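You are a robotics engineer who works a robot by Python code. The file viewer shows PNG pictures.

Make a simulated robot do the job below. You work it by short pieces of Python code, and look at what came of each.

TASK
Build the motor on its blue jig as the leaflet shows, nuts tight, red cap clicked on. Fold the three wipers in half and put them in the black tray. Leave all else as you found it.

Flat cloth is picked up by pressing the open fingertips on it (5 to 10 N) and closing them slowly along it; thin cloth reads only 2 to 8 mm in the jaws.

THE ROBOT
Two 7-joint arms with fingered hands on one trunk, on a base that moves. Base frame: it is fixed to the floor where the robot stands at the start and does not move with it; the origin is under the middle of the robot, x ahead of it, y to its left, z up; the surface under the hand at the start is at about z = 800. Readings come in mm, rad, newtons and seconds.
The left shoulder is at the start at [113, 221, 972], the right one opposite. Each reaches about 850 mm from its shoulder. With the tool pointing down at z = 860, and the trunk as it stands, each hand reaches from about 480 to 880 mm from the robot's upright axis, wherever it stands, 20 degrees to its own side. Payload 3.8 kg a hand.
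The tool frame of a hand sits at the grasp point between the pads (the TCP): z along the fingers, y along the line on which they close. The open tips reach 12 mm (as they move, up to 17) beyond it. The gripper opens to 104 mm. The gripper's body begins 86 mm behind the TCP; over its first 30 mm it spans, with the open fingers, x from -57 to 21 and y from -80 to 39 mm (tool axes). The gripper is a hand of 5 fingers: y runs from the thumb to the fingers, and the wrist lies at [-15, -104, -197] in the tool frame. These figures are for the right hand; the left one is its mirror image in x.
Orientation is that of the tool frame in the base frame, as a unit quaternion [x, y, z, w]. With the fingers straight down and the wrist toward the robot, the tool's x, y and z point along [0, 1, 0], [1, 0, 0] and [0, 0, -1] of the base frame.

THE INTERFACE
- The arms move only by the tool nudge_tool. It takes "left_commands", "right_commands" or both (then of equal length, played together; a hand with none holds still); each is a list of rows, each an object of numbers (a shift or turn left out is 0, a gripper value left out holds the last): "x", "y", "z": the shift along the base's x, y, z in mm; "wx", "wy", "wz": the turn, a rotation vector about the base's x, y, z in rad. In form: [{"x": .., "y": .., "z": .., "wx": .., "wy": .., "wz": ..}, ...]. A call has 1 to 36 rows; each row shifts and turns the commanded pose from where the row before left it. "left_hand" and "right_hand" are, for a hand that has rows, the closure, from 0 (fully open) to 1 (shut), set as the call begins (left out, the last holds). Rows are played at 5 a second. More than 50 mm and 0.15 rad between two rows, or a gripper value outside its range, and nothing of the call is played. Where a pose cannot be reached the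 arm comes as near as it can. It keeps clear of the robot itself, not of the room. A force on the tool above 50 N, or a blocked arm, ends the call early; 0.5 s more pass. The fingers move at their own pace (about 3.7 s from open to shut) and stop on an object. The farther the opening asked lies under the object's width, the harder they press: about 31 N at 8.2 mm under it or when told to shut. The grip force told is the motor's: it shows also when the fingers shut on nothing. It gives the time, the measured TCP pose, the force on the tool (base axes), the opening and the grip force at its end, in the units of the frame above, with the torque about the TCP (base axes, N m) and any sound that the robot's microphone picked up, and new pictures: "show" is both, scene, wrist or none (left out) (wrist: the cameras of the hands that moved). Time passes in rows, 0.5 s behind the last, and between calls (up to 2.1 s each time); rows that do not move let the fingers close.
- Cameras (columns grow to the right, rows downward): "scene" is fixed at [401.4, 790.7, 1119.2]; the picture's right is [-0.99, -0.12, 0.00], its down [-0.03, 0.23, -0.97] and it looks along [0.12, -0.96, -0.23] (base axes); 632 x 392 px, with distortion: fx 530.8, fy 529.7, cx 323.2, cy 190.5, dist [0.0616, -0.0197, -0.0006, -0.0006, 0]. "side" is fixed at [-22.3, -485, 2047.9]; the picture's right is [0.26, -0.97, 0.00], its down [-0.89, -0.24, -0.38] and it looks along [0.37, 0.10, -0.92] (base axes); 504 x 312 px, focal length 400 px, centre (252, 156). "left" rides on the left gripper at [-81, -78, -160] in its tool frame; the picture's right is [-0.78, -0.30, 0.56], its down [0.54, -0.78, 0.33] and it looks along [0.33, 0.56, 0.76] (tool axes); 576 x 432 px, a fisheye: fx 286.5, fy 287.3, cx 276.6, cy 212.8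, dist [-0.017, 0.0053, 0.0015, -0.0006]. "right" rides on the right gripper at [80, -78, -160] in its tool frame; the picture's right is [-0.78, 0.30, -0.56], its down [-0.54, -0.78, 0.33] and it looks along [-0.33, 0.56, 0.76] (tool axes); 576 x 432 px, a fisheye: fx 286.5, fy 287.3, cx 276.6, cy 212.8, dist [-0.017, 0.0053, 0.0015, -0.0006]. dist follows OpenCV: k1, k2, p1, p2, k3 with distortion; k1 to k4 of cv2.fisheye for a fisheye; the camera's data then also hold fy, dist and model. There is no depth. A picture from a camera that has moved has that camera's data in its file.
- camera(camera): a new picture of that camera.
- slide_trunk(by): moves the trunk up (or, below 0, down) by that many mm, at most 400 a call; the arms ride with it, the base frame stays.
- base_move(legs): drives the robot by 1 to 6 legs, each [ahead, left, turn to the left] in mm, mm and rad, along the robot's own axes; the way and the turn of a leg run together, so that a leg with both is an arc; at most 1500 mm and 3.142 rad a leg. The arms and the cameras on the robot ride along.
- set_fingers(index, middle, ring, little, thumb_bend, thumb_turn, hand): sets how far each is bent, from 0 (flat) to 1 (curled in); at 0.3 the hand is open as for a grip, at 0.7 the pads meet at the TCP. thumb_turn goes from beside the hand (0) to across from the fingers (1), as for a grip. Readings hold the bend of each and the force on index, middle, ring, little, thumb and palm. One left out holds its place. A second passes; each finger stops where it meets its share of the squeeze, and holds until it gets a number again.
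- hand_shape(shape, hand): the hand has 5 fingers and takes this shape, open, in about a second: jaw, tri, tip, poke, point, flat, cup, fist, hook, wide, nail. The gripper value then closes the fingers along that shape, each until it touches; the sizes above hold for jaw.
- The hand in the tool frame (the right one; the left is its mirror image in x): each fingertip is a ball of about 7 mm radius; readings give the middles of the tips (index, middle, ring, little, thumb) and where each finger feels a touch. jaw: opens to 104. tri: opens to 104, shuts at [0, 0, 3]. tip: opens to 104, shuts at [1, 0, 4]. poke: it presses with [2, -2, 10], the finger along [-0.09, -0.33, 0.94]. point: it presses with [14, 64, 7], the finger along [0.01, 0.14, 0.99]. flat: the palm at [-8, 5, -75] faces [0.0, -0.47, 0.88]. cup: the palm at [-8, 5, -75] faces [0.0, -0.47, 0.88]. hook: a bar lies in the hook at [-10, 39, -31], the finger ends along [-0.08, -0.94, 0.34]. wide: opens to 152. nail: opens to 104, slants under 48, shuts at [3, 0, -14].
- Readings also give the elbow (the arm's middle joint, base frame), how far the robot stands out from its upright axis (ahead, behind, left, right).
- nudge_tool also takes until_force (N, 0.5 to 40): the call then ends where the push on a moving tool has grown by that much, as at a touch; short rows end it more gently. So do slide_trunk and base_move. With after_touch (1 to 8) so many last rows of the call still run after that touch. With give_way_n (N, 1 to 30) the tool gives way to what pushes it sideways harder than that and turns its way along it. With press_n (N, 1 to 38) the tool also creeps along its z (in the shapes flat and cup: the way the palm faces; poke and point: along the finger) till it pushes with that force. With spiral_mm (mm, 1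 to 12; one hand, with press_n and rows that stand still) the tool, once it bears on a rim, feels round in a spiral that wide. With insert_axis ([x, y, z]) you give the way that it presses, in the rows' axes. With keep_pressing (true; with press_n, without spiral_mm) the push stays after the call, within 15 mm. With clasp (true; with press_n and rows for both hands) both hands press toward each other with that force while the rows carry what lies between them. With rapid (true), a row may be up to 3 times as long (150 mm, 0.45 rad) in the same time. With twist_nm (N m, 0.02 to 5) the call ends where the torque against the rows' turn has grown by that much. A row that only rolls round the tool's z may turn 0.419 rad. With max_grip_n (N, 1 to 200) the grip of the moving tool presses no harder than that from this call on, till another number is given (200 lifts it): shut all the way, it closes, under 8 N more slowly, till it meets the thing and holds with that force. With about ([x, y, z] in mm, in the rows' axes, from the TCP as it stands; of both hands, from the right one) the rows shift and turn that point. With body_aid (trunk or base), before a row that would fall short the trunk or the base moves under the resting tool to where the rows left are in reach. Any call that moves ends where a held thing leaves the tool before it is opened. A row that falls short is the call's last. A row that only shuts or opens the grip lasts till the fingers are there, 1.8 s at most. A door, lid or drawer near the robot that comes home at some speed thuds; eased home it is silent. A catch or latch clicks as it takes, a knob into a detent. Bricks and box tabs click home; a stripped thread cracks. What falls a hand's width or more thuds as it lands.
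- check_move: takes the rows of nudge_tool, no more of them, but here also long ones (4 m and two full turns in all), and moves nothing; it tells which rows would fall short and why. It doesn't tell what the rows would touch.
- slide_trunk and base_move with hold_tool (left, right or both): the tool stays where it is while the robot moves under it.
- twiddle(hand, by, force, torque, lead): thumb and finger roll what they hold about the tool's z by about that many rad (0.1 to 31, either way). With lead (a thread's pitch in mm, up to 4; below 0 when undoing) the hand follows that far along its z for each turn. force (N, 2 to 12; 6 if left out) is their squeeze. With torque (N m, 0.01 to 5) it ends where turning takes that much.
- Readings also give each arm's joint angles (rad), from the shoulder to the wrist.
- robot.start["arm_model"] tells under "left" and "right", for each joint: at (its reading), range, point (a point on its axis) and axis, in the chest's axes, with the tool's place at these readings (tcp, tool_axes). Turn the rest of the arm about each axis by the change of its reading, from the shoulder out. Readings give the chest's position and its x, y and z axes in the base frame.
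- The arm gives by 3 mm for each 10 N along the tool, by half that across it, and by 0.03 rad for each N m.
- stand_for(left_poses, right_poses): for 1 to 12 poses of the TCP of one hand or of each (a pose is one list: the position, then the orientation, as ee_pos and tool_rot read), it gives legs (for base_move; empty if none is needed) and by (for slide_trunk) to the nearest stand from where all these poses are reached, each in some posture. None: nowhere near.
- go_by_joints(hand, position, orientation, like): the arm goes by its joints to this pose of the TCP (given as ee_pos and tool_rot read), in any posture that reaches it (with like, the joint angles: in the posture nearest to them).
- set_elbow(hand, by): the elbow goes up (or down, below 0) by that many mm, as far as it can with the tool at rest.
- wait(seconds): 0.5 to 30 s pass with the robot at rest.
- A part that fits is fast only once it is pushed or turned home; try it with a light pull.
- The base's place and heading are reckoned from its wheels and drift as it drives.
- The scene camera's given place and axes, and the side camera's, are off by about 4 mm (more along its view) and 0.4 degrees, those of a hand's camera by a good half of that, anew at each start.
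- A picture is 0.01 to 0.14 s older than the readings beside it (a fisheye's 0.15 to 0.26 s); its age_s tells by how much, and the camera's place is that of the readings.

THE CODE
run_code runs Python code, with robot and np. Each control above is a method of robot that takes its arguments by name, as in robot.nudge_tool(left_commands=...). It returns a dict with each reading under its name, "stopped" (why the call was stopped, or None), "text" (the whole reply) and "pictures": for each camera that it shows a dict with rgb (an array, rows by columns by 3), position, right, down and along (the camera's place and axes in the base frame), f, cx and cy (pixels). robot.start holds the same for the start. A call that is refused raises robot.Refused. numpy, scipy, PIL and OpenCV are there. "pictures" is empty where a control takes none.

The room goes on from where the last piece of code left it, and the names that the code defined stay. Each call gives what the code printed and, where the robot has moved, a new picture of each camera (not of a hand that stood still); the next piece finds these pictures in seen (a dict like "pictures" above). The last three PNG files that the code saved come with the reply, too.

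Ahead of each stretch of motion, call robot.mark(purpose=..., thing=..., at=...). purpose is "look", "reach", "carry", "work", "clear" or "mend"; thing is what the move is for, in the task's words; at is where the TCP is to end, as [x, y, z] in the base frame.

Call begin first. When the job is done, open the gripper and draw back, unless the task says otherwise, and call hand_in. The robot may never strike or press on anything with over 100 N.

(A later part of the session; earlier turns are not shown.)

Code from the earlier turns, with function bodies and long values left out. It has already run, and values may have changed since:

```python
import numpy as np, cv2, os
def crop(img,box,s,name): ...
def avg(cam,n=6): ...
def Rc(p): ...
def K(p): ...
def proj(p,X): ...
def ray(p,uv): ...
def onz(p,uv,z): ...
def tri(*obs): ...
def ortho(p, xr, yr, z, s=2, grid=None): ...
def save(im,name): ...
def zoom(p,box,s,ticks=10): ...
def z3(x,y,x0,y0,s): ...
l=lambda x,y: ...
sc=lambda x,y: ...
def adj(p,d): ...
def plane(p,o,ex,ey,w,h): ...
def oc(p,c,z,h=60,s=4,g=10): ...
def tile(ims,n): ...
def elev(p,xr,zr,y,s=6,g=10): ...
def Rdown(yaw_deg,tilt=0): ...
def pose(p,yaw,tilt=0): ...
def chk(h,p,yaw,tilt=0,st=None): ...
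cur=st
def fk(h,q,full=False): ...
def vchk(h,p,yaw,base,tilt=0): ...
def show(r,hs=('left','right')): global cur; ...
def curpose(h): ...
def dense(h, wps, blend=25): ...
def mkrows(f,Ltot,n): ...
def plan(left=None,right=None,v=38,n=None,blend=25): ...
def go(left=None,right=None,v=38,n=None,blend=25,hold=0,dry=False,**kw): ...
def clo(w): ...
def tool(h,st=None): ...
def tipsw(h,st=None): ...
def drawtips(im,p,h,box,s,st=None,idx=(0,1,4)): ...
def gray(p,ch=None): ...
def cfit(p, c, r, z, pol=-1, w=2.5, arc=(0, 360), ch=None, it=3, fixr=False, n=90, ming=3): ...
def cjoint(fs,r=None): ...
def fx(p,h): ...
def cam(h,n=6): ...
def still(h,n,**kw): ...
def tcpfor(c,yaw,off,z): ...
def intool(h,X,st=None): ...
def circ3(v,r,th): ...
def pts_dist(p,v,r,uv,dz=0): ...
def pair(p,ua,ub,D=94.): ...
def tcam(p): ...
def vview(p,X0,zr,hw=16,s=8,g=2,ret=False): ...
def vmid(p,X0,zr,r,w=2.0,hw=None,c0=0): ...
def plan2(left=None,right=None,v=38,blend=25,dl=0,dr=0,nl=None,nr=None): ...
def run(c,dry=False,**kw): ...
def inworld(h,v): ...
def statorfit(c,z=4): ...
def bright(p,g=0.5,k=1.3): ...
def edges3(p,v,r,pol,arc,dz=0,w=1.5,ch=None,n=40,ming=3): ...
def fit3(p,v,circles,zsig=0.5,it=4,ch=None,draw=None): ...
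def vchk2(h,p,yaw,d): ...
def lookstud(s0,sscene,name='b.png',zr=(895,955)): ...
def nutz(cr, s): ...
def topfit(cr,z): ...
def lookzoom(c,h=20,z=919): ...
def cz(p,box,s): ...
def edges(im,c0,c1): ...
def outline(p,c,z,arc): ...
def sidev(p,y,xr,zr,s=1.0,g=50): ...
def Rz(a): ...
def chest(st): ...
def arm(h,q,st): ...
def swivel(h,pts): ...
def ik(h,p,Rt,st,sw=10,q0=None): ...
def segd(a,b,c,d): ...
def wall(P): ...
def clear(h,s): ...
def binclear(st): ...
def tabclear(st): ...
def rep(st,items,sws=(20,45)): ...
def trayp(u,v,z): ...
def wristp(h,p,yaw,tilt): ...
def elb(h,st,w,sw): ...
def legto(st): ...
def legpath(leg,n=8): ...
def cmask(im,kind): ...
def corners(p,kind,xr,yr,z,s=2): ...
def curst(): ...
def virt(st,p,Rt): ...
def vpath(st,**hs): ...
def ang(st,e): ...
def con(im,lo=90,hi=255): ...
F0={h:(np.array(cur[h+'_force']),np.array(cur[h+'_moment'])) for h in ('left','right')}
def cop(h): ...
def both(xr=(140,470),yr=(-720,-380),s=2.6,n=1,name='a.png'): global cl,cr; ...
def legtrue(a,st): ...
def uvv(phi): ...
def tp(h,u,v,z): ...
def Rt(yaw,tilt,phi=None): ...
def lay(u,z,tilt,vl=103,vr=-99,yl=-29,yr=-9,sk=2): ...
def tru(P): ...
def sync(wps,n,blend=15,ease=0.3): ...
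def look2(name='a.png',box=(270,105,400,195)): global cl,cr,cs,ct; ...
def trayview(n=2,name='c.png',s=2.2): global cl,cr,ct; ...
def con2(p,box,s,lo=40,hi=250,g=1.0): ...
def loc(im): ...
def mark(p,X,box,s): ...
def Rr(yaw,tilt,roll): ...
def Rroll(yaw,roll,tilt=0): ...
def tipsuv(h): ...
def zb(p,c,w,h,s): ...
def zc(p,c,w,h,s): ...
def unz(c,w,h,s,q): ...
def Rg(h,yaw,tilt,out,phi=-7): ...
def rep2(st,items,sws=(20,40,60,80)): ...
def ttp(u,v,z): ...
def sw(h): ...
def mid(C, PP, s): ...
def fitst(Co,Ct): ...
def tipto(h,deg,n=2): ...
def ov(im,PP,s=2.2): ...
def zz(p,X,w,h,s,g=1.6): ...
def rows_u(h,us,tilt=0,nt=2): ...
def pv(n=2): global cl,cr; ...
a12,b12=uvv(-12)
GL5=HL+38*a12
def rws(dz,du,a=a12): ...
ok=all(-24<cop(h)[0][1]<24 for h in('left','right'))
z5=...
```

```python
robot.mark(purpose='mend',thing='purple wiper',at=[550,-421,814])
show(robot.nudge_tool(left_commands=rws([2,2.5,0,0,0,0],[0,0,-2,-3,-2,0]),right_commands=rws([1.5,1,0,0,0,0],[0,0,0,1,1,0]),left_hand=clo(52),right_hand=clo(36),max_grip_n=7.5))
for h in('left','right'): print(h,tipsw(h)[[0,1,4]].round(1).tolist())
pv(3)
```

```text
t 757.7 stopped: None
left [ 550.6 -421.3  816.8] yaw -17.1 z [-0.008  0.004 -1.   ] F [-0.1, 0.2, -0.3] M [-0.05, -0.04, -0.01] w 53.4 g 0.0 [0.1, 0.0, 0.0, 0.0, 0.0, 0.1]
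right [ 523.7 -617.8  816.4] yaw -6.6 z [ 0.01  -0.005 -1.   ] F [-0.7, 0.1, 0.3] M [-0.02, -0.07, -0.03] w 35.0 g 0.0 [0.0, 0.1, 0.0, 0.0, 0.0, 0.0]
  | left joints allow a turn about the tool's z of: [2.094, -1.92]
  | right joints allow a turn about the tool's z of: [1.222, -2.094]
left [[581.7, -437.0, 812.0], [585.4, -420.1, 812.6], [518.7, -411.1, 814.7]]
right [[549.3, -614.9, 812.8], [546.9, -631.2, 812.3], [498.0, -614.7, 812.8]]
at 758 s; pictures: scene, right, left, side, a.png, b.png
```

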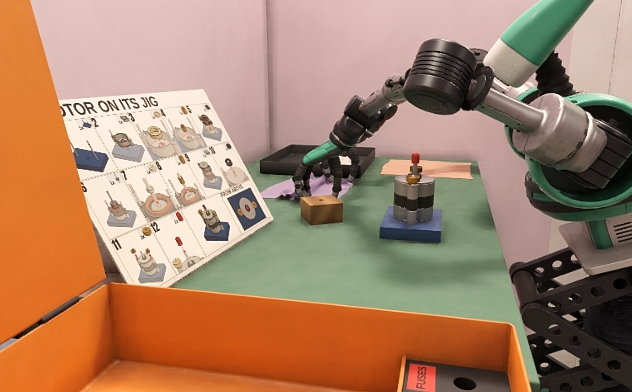

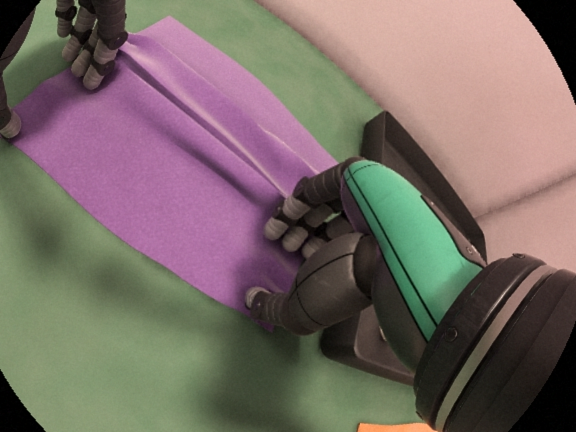

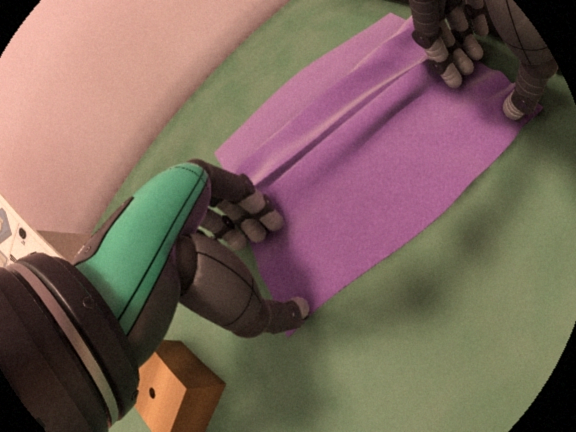

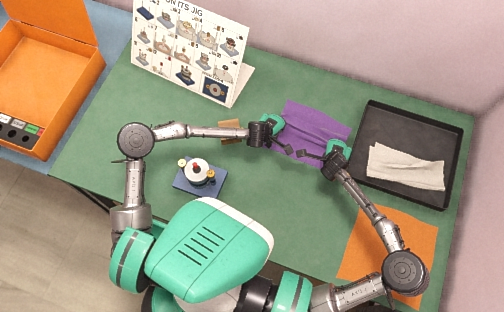

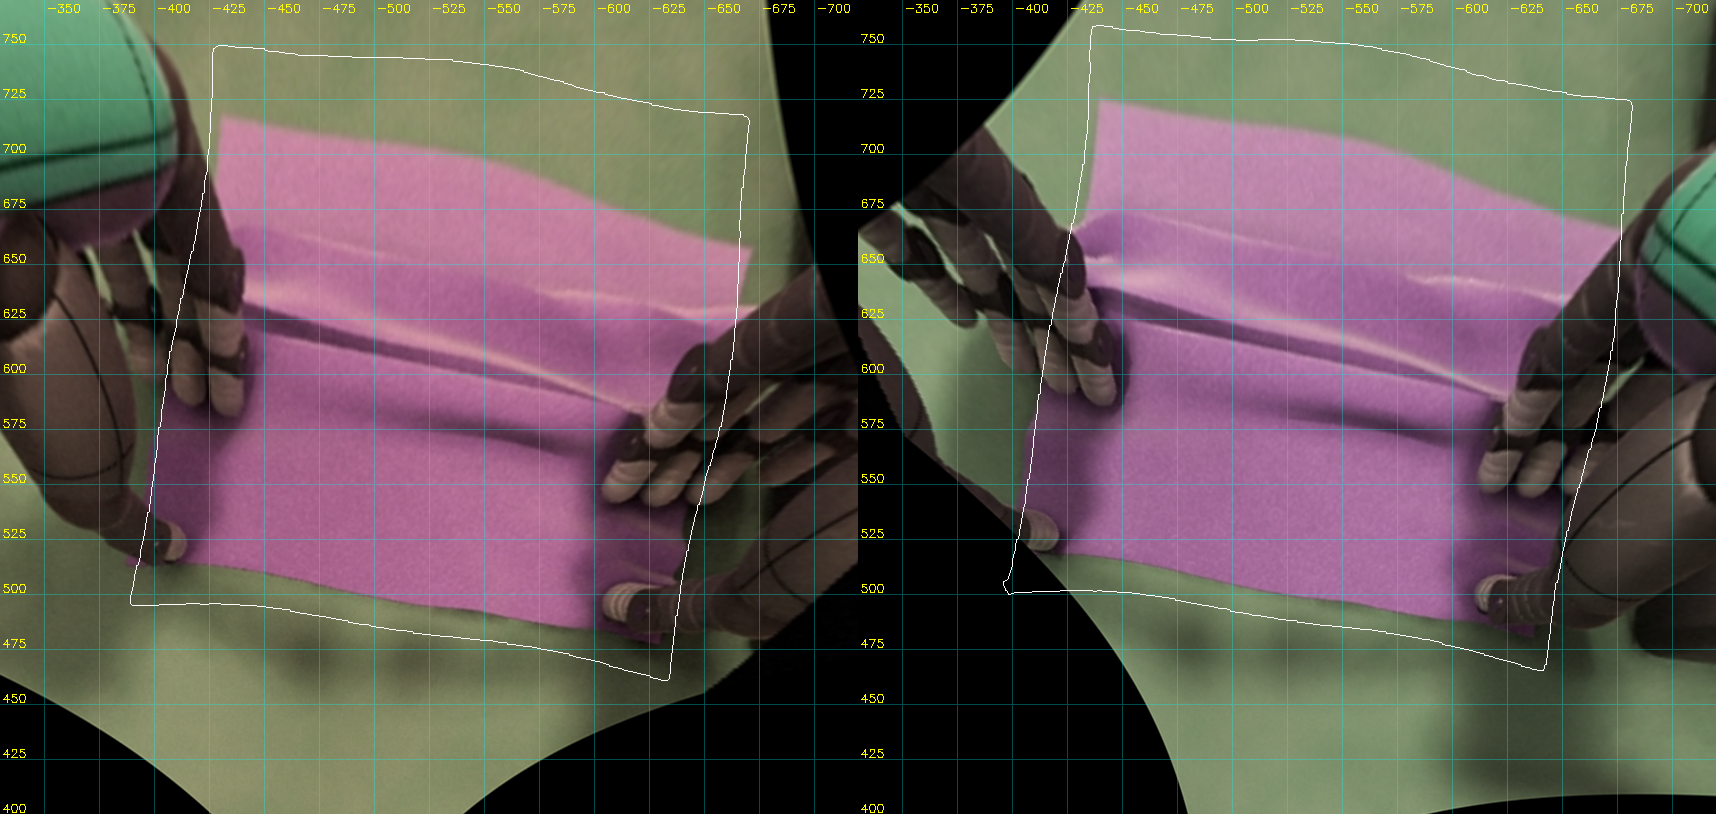

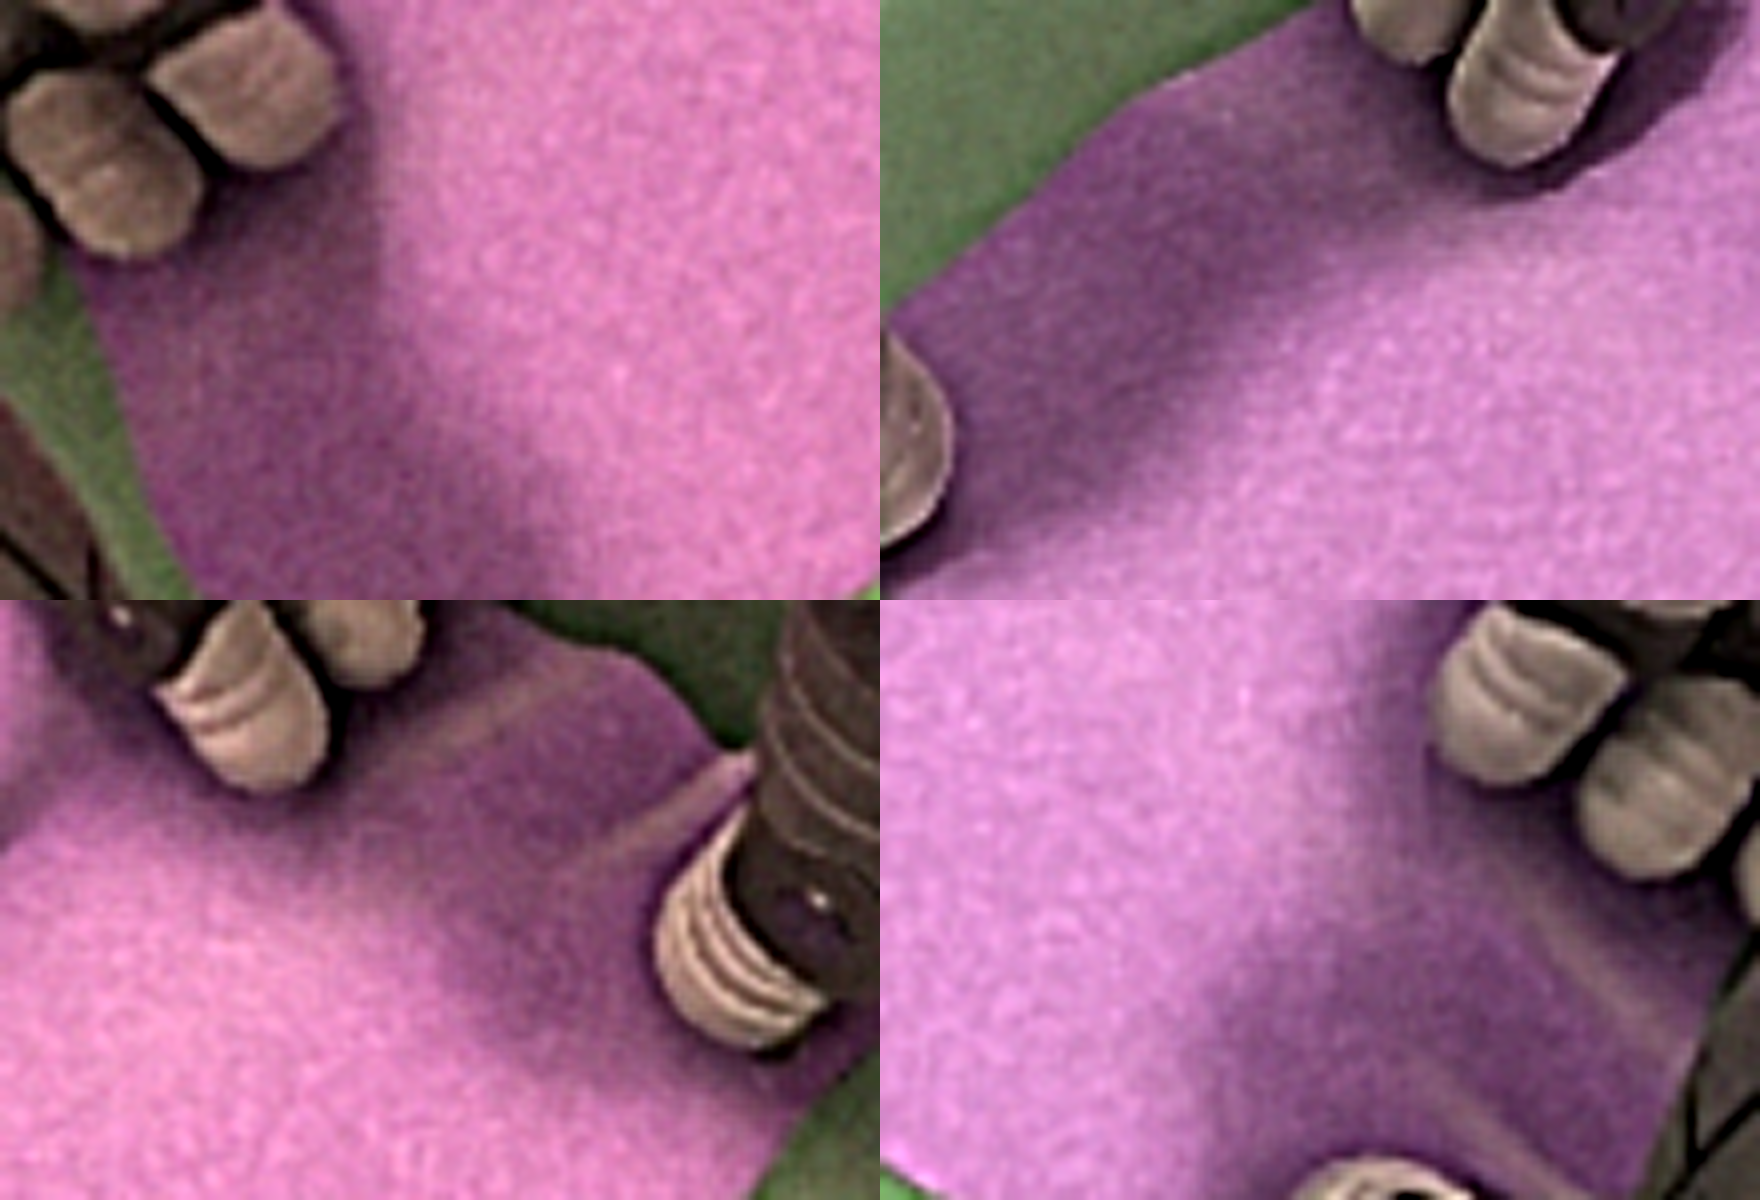

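```python
robot.mark(purpose='mend',thing='purple wiper',at=[578,-431,814])
show(robot.nudge_tool(left_commands=[dict(z=3),dict(z=2)],right_commands=[dict(z=3),dict(z=3)],max_grip_n=10))
for h in('left','right'):
    show(robot.set_fingers(hand=h,index=.72,middle=.72,ring=.72,little=.72,thumb_bend=.345),[h]); print(cur[h+'_bend'],cur[h+'_fingertips'])
    p_,R_=curpose(h); print(R_.inv().apply(tipsw(h)-p_).round(1).tolist())
```

```text
t 758.5 stopped: None
left [ 550.  -421.9  822.7] yaw -17.1 z [-0.008  0.004 -1.   ] F [0.0, 0.1, -0.4] M [-0.03, -0.04, -0.01] w 53.4 g 0.1 [0.1, 0.0, 0.1, 0.0, 0.1, 0.0]
right [ 523.1 -618.2  823.1] yaw -6.6 z [ 0.01  -0.005 -1.   ] F [-0.4, 0.0, 0.1] M [-0.01, -0.05, -0.02] w 35.0 g 0.0 [0.0, 0.0, 0.0, 0.1, 0.0, 0.0]
  | left joints allow a turn about the tool's z of: [2.094, -1.92]
  | right joints allow a turn about the tool's z of: [1.222, -2.094]
t 759.8 stopped: None
left [ 550.  -421.8  822.4] yaw -17.1 z [-0.008  0.004 -1.   ] F [-0.2, 0.1, -0.3] M [-0.04, -0.06, -0.01] w 58.0 g 0.0 [0.1, 0.0, 0.0, 0.1, 0.1, 0.1]
  | left_mean force: [-0.21, 0.22, -0.34]
  | right_mean force: [-0.37, 0.05, 0.07]
[0.6, 0.6, 0.63, 0.66, 0.35, 1.0] [[-7.1, 18.5, 5.2], [12.3, 20.1, 5.1], [28.3, 17.8, 0.0], [43.8, 14.8, -12.7], [3.9, -53.0, 3.2]]
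[[-7.1, 18.5, 5.2], [12.3, 20.1, 5.1], [28.3, 17.8, 0.0], [43.8, 14.8, -12.7], [3.9, -53.0, 3.2]]
t 761.1 stopped: None
right [ 523.2 -618.   822.7] yaw -6.6 z [ 0.008 -0.003 -1.   ] F [-0.4, 0.1, 0.1] M [-0.01, -0.05, -0.02] w 48.4 g 0.0 [0.0, 0.0, 0.0, 0.0, 0.1, 0.0]
  | left_mean force: [-0.22, 0.21, -0.32]
  | right_mean force: [-0.4, 0.06, 0.07]
[0.68, 0.69, 0.69, 0.71, 0.36, 1.0] [[7.2, 10.6, 4.4], [-10.7, 10.1, 2.6], [-28.1, 10.0, -0.9], [-42.0, 8.1, -14.1], [-4.7, -51.3, 3.4]]
[[7.2, 10.6, 4.4], [-10.7, 10.1, 2.6], [-28.1, 10.0, -0.9], [-42.0, 8.1, -14.1], [-4.7, -51.3, 3.4]]
at 761 s; pictures: scene, right, left, side
```

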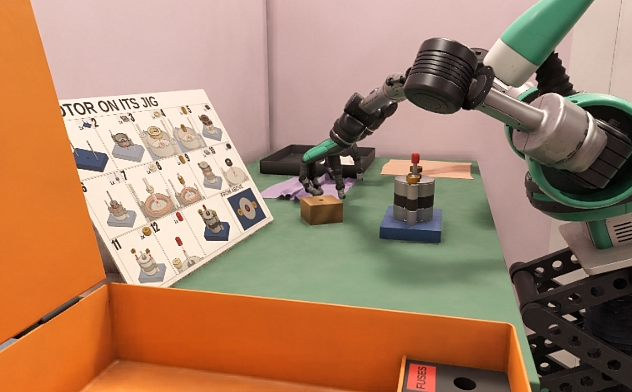

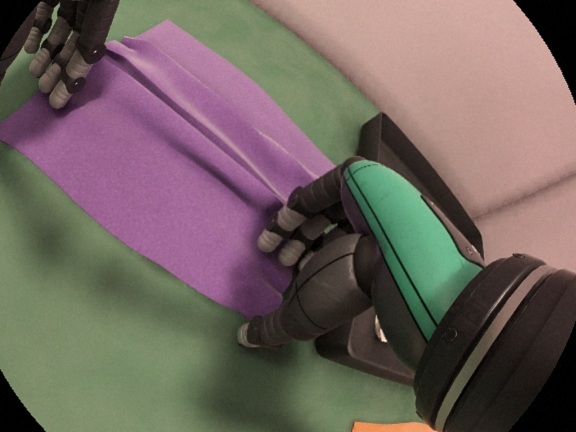

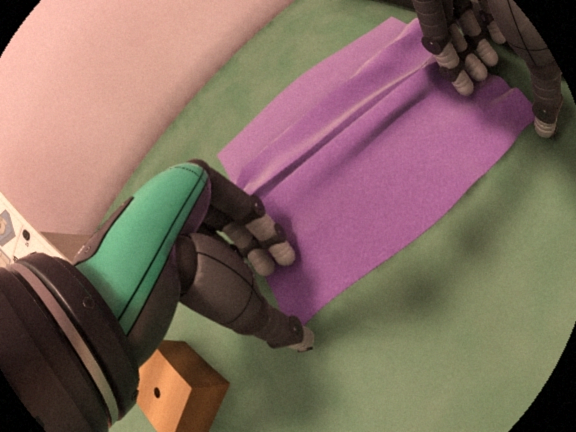

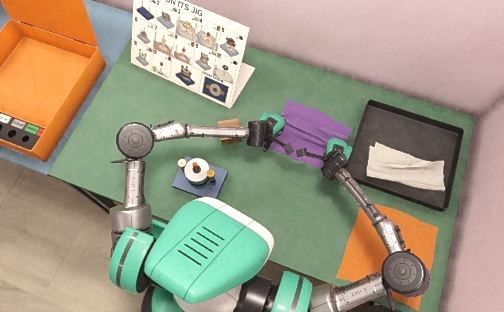

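```python
GL6=np.array([577,-432.]); GR6=np.array([551.5,-620.5])
RL8,RR8=Rg('left',-17,0.3,-0.3,-12),Rg('right',-6.8,1.0,0,-12)
c=sync([((np.r_[GL6,823],RL8),(np.r_[GR6,824],RR8)),((np.r_[GL6,818.5],RL8),(np.r_[GR6,819.5],RR8))],5,blend=3); run(c)
for h in('left','right'): print(cur[h+'_bend'],cur[h+'_fingertips'],tipsw(h)[[0,1,4]].round(1).tolist()); F0[h]=(np.array(cur[h+'_force']),np.array(cur[h+'_moment']))
pv(2)
```

```text
t 762.4 stopped: None
left [ 577.1 -432.4  817.6] yaw -17.1 z [ 0.006  0.009 -1.   ] F [0.0, 0.4, -0.2] M [-0.07, -0.02, -0.02] w 42.2 g 0.2 [0.0, 0.0, 0.1, 0.0, 0.0, 0.1]
right [ 552.1 -620.1  819.7] yaw -6.6 z [ 0.014 -0.004 -1.   ] F [-0.5, -0.2, 0.3] M [0.02, -0.05, 0.0] w 42.4 g 0.1 [0.1, 0.1, 0.1, 0.0, 0.0, 0.0]
  | left joints allow a turn about the tool's z of: [1.92, -1.745]
  | right joints allow a turn about the tool's z of: [1.047, -1.745]
[0.72, 0.72, 0.72, 0.72, 0.34, 1.0] [[-5.7, 2.1, 1.0], [11.4, 2.3, -1.1], [26.8, 3.1, -2.7], [40.7, 5.6, -14.9], [4.0, -53.7, 3.5]] [[577.4, -438.5, 816.5], [582.6, -422.2, 818.8], [527.0, -412.8, 814.0]]
[0.72, 0.72, 0.72, 0.72, 0.33, 1.0] [[6.4, 2.4, 0.8], [-11.2, 2.4, -0.9], [-26.3, 3.6, -2.7], [-40.1, 5.1, -13.9], [-5.3, -53.7, 3.1]] [[555.2, -614.0, 818.9], [553.2, -631.5, 820.7], [498.2, -619.2, 815.8]]
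at 762 s; pictures: scene, right, left, side, a.png, b.png
```

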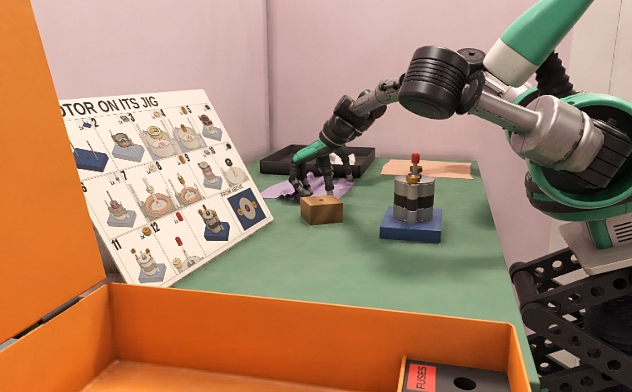

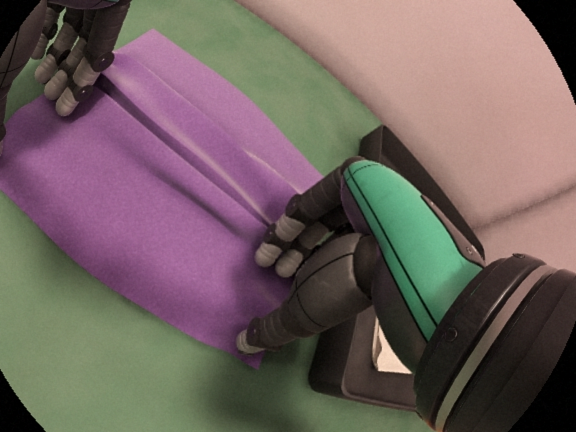

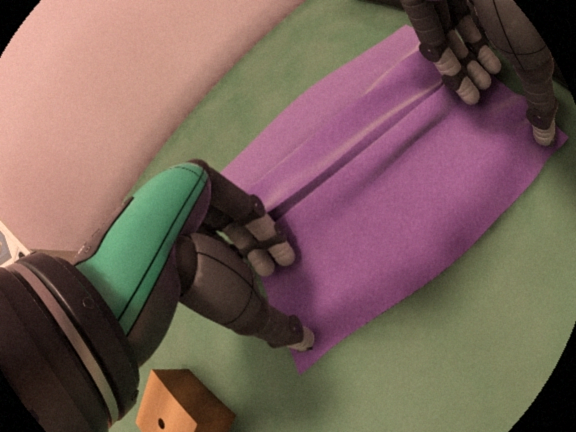

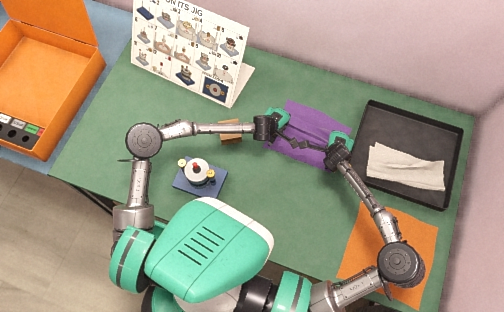

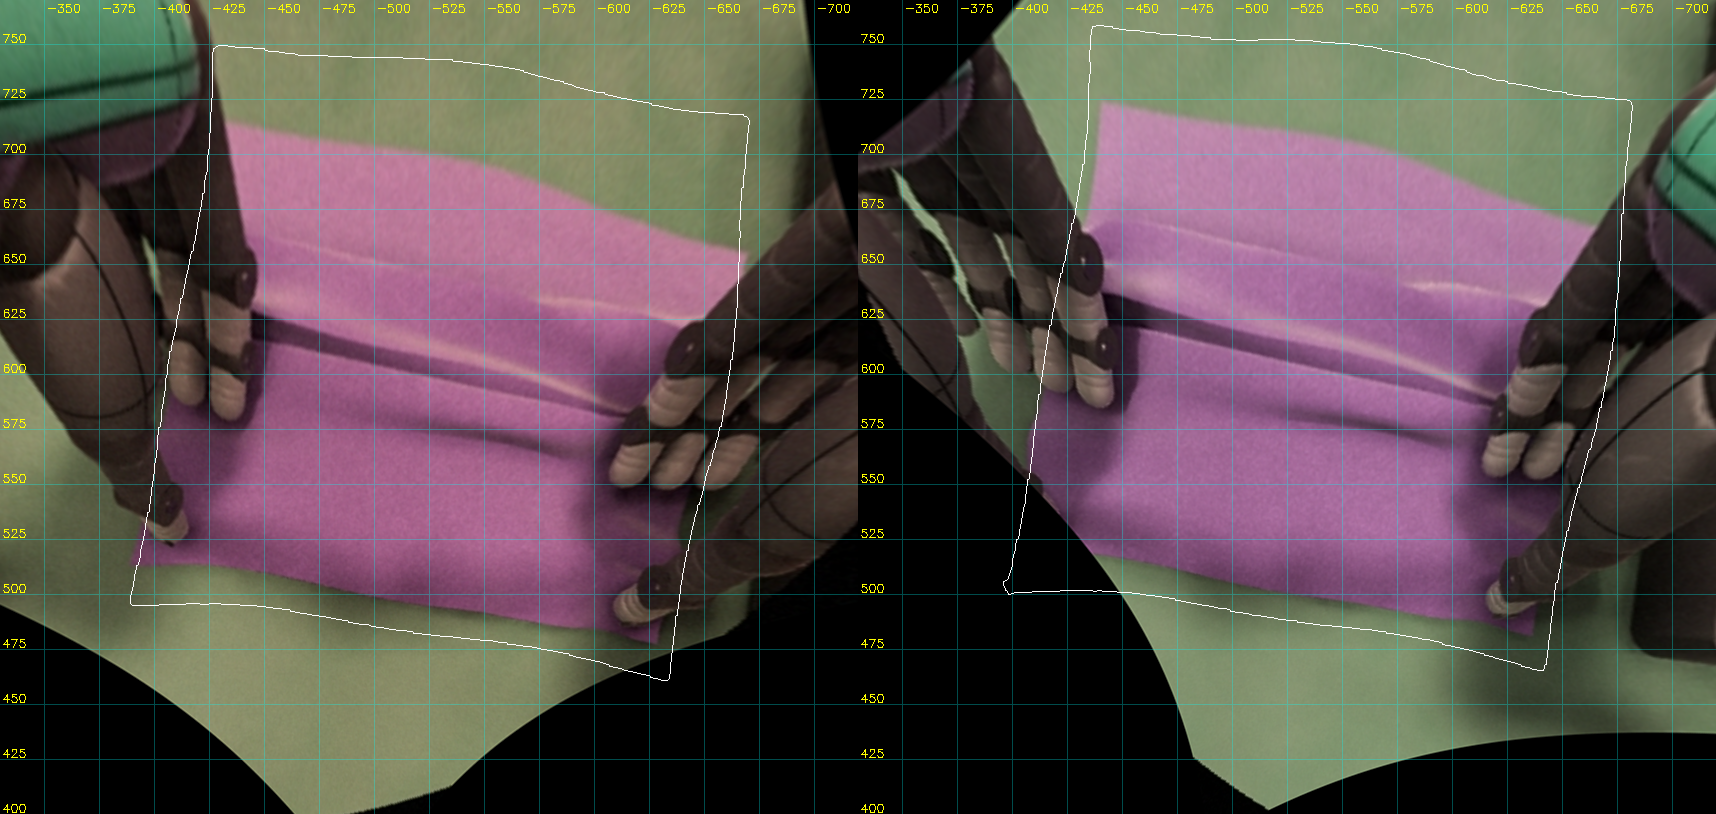

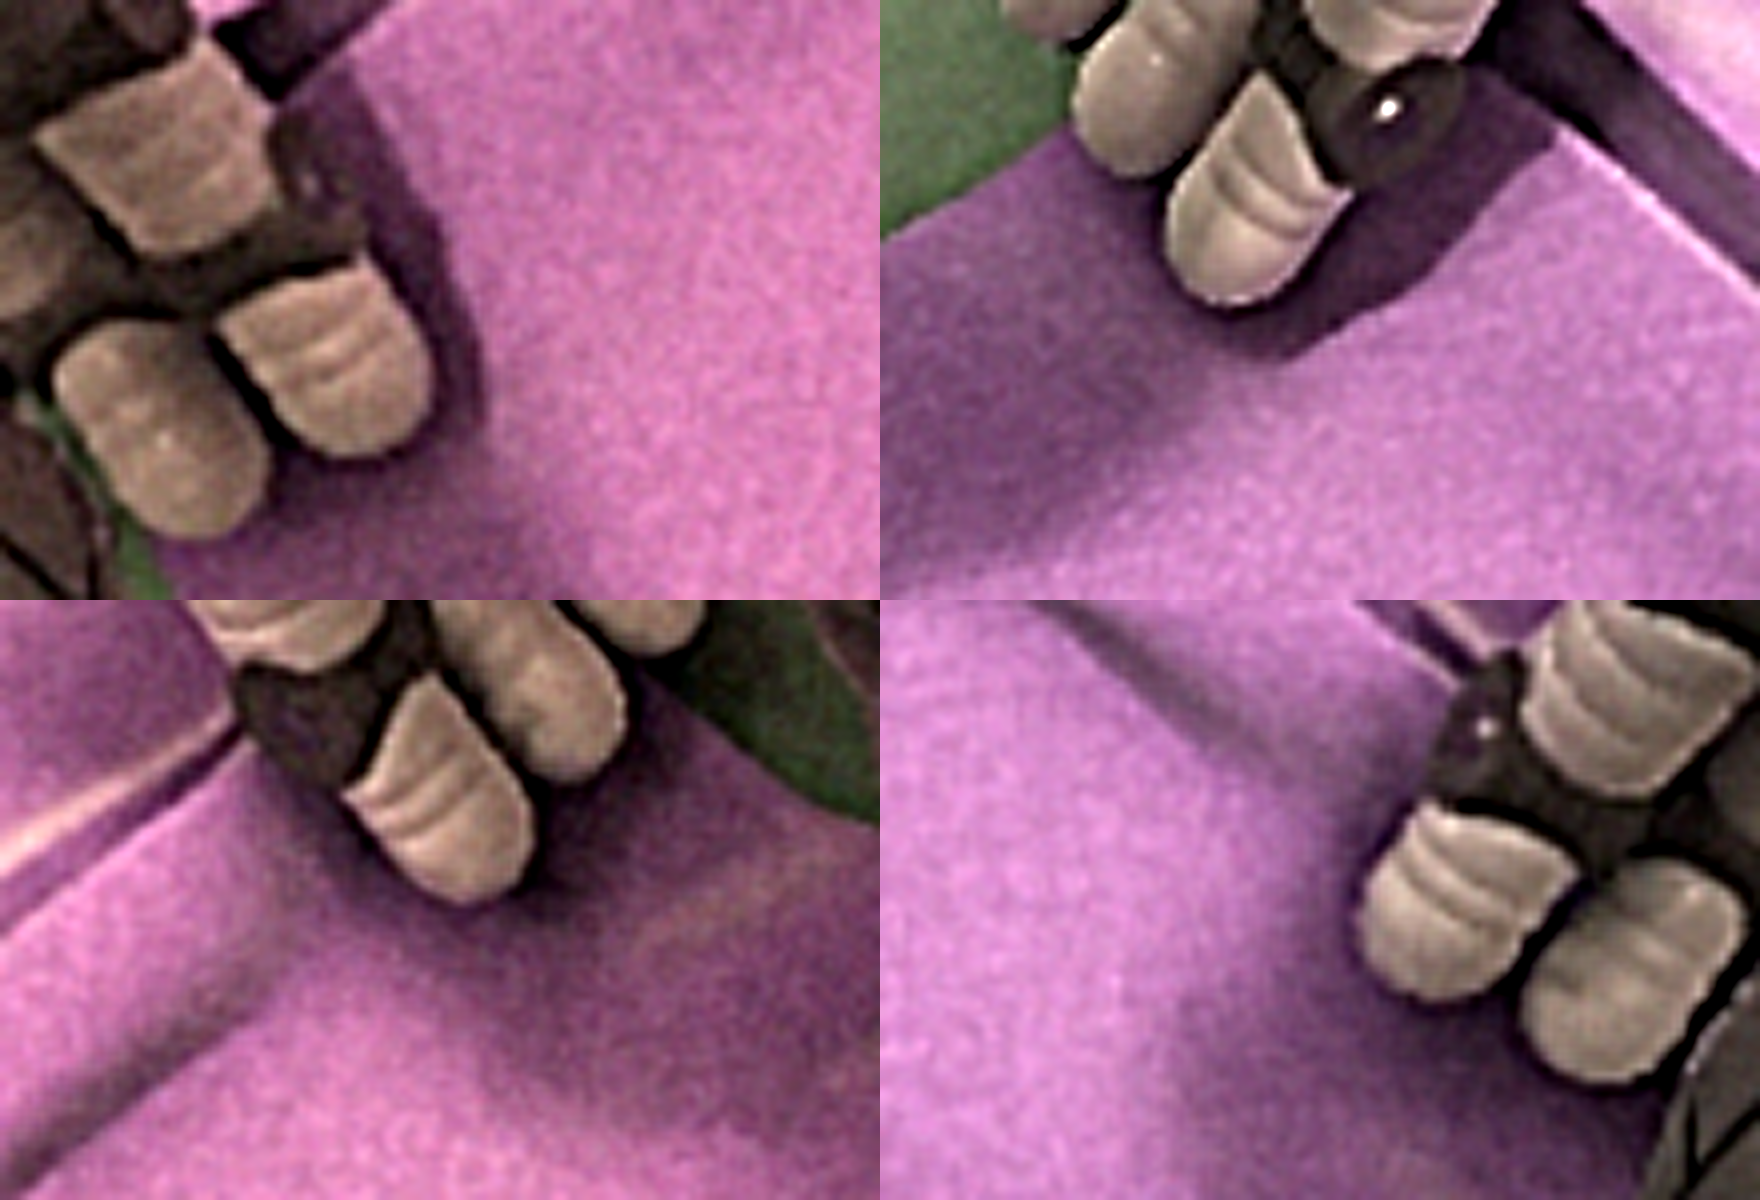

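```python
robot.mark(purpose='work',thing='purple wiper',at=[577,-432,812])
def mix(A,B): return [dict(a_,**{k:v for k,v in b_.items() if k in('wx','wy','wz')}) for a_,b_ in zip(A,B+[{}]*(len(A)-len(B)))]
show(robot.nudge_tool(left_commands=mix([dict(z=-1.5),dict(z=-2),dict(z=-1)],tipto('left',2.9,3)),right_commands=mix([dict(z=-2),dict(z=-2),dict(z=-1.5)],tipto('right',3.2,3))))
z5=[{'x':0}]*5
show(robot.nudge_tool(left_commands=z5,right_commands=z5,press_n=8))
for h in('left','right'): print(h,cop(h),cur[h+'_fingertips'],tipsw(h)[[0,1,4]].round(1).tolist())
```

```text
t 763.5 stopped: None
left [ 577.3 -431.6  813.5] yaw -17.1 z [-0.038  0.021 -0.999] F [-0.3, 0.2, -0.3] M [-0.04, -0.06, 0.0] w 42.2 g 0.0 [0.0, 0.1, 0.1, 0.1, 0.1, 0.1]
right [ 551.3 -620.4  814.1] yaw -6.7 z [-0.038  0.001 -0.999] F [-0.5, 0.0, 0.0] M [0.01, -0.08, -0.01] w 42.5 g 0.1 [0.0, 0.0, 0.0, 0.0, 0.1, 0.1]
  | left joints allow a turn about the tool's z of: [1.745, -1.571]
  | right joints allow a turn about the tool's z of: [0.873, -1.745]
t 764.7 stopped: None
left [ 577.2 -432.2  811. ] yaw -17.1 z [-0.035  0.017 -0.999] F [2.6, -0.4, 8.7] M [-0.07, 0.02, 0.03] w 42.5 g 0.1 [0.0, 0.0, 0.0, 0.1, 0.1, 0.1]
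right [ 552.7 -620.5  812. ] yaw -6.6 z [-0.031  0.002 -1.   ] F [1.9, -2.2, 8.8] M [-0.01, -0.02, -0.03] w 42.2 g 0.1 [0.0, 0.0, 0.1, 0.1, 0.0, 0.0]
  | left_mean force: [1.55, 0.13, 5.1]
  | right_mean force: [1.01, -1.42, 5.86]
  | left joints allow a turn about the tool's z of: [1.745, -1.571]
  | right joints allow a turn about the tool's z of: [0.873, -1.745]
left (array([-1.3, -4.3]), array([ 2.6, -0.8,  8.9])) [[-5.7, 2.1, 1.0], [11.4, 2.3, -1.1], [26.8, 3.1, -2.7], [40.7, 5.6, -14.9], [3.7, -55.3, 3.1]] [[577.5, -438.2, 809.9], [582.8, -422.0, 812.1], [525.4, -412.4, 810.0]]
right (array([-3.9, -3.1]), array([ 2.4, -2. ,  8.5])) [[5.8, 0.7, 1.2], [-11.2, 2.4, -0.9], [-26.3, 3.6, -2.7], [-40.1, 5.1, -13.9], [-5.3, -54.8, 3.0]] [[554.0, -614.8, 810.8], [553.8, -631.9, 812.8], [497.6, -619.4, 810.7]]
at 765 s; pictures: scene, right, left, side
```

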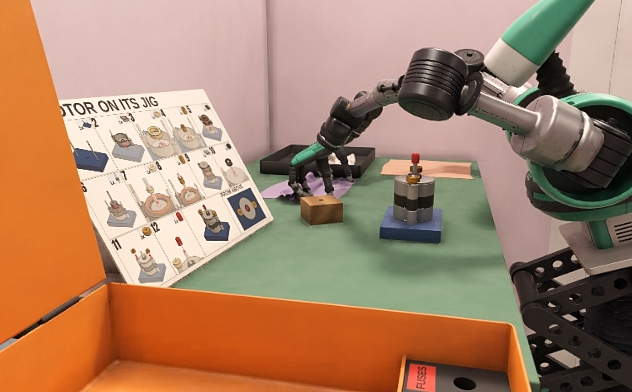

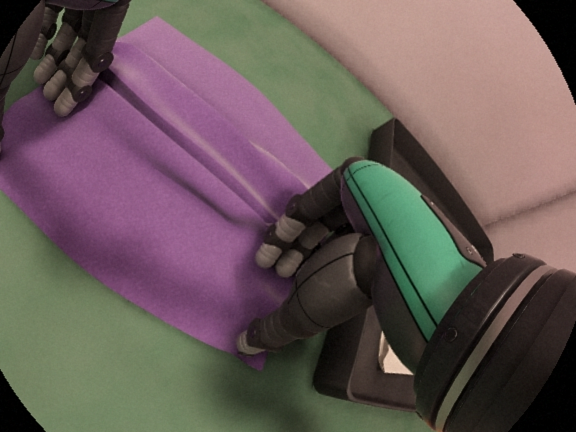

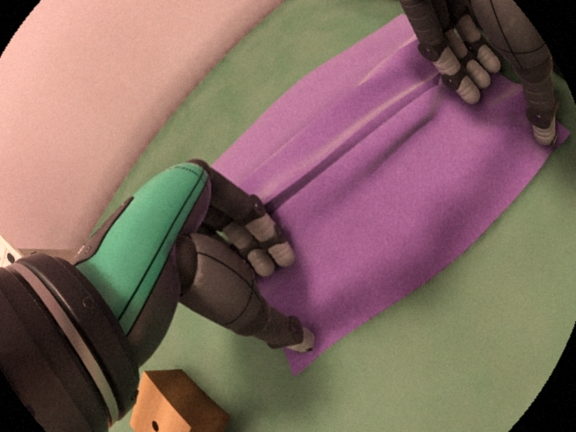

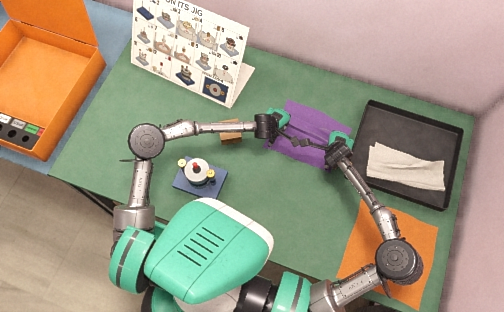

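```python
show(robot.set_fingers(hand='left',thumb_bend=.62),['left']); h='left'
print(cur[h+'_bend'],cur[h+'_fingertips'],cop(h),tipsw(h)[[0,1,4]].round(1).tolist())
pv(1)
```

```text
t 766.0 stopped: None
left [ 574.3 -431.1  811.8] yaw -17.1 z [-0.047  0.02  -0.999] F [-4.4, 2.4, 10.6] M [0.1, 0.36, 0.0] w 29.8 g 0.1 [0.0, 0.0, 0.1, 0.0, 0.2, 0.0]
  | left_mean force: [-0.68, 1.05, 9.88]
  | right_mean force: [2.24, -2.53, 7.77]
[0.72, 0.72, 0.72, 0.72, 0.34, 1.0] [[-6.3, 3.1, 0.2], [11.4, 2.3, -1.1], [26.8, 3.1, -2.7], [40.7, 5.6, -14.9], [2.1, -41.2, 3.4]] (array([  4.7, -38.2]), array([-4.4,  2. , 10.8])) [[575.4, -438.0, 811.4], [579.9, -420.9, 812.8], [535.4, -416.9, 810.5]]
at 766 s; pictures: scene, left, side, a.png, b.png
```

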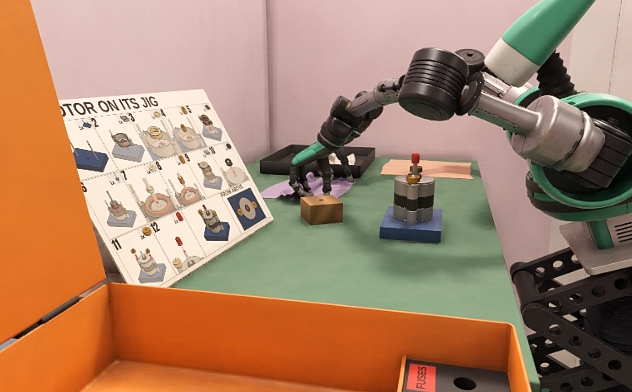

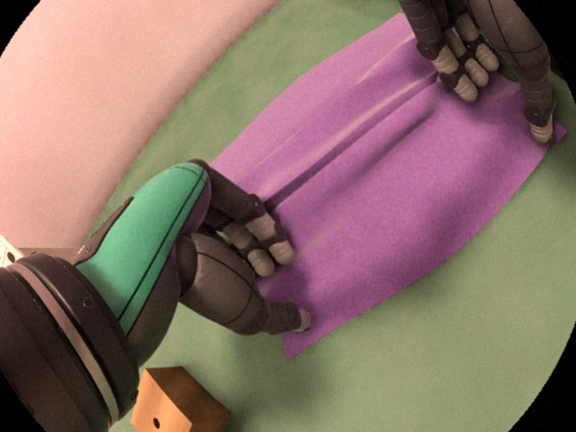

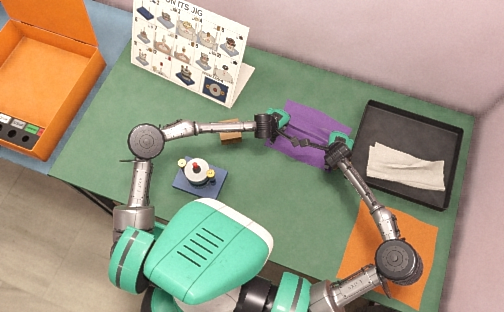

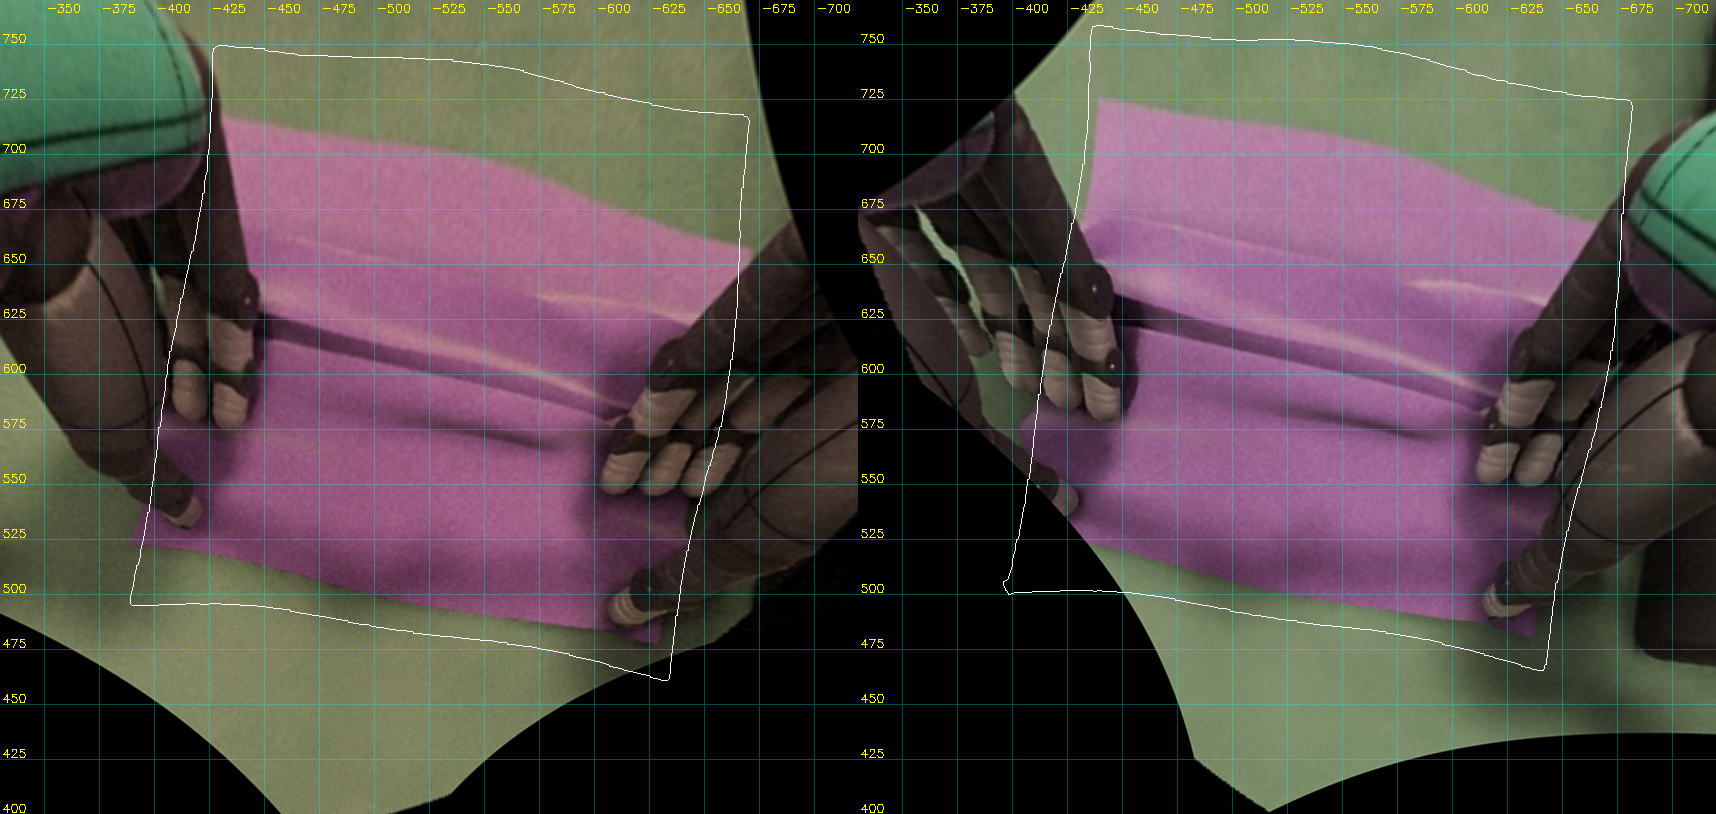

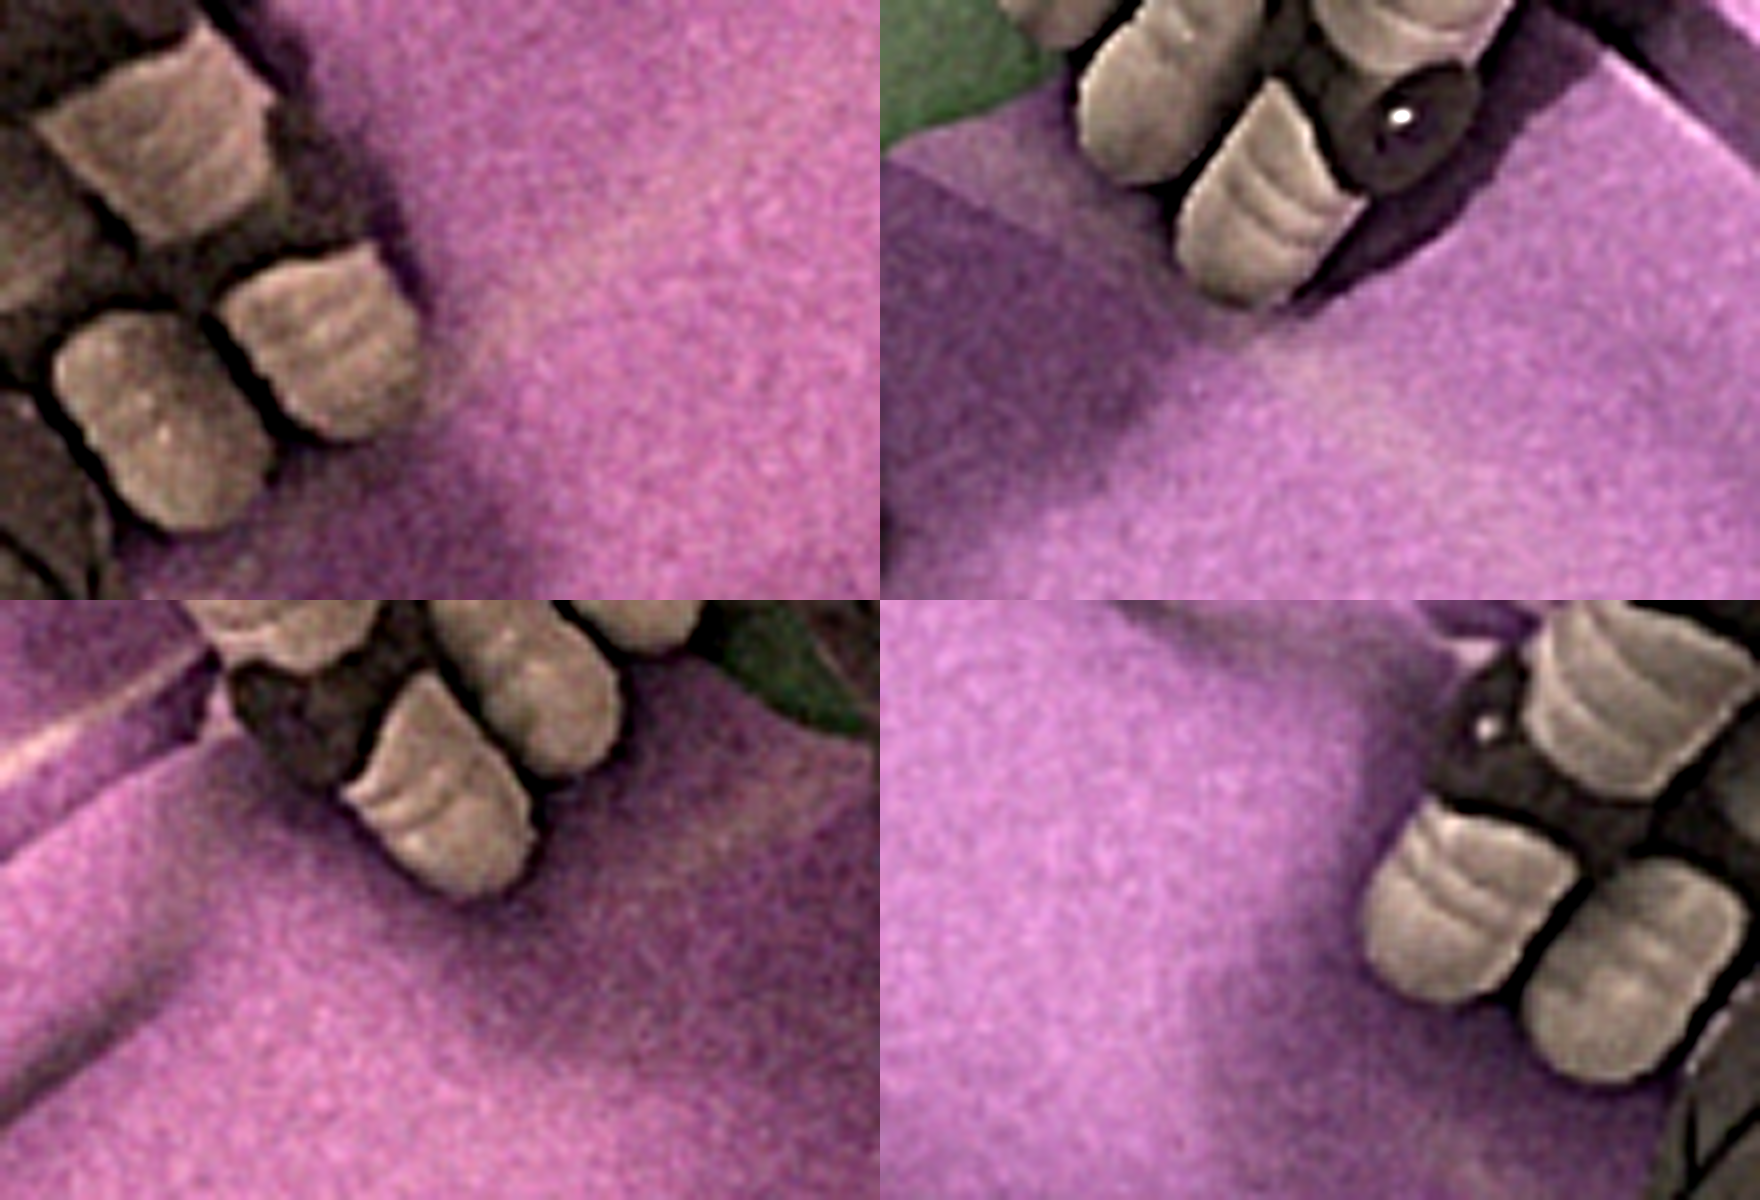

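```python
show(robot.nudge_tool(left_commands=tipto('left',2.4,1)+[{'x':0}],press_n=7),['left']); h='left'
print(cur[h+'_bend'],cur[h+'_fingertips'],cop(h),tipsw(h)[[0,1,4]].round(1).tolist())
pv(1)
```

```text
t 766.8 stopped: None
left [ 574.1 -431.5  811.8] yaw -17.2 z [-0.082  0.034 -0.996] F [-4.3, 2.7, 7.4] M [0.06, 0.2, -0.04] w 19.7 g 0.1 [0.0, 0.0, 0.0, 0.0, 0.1, 0.0]
  | left joints allow a turn about the tool's z of: [1.745, -1.571]
[0.72, 0.72, 0.72, 0.72, 0.57, 1.0] [[-6.3, 3.1, 0.2], [11.4, 2.3, -1.1], [26.8, 3.1, -2.7], [40.7, 5.6, -14.9], [0.5, -30.5, 4.7]] (array([  7.8, -32.6]), array([-4.3,  2.3,  7.6])) [[575.2, -438.4, 811.3], [579.7, -421.3, 812.8], [544.8, -421.9, 809.8]]
at 767 s; pictures: scene, left, side, a.png, b.png
```

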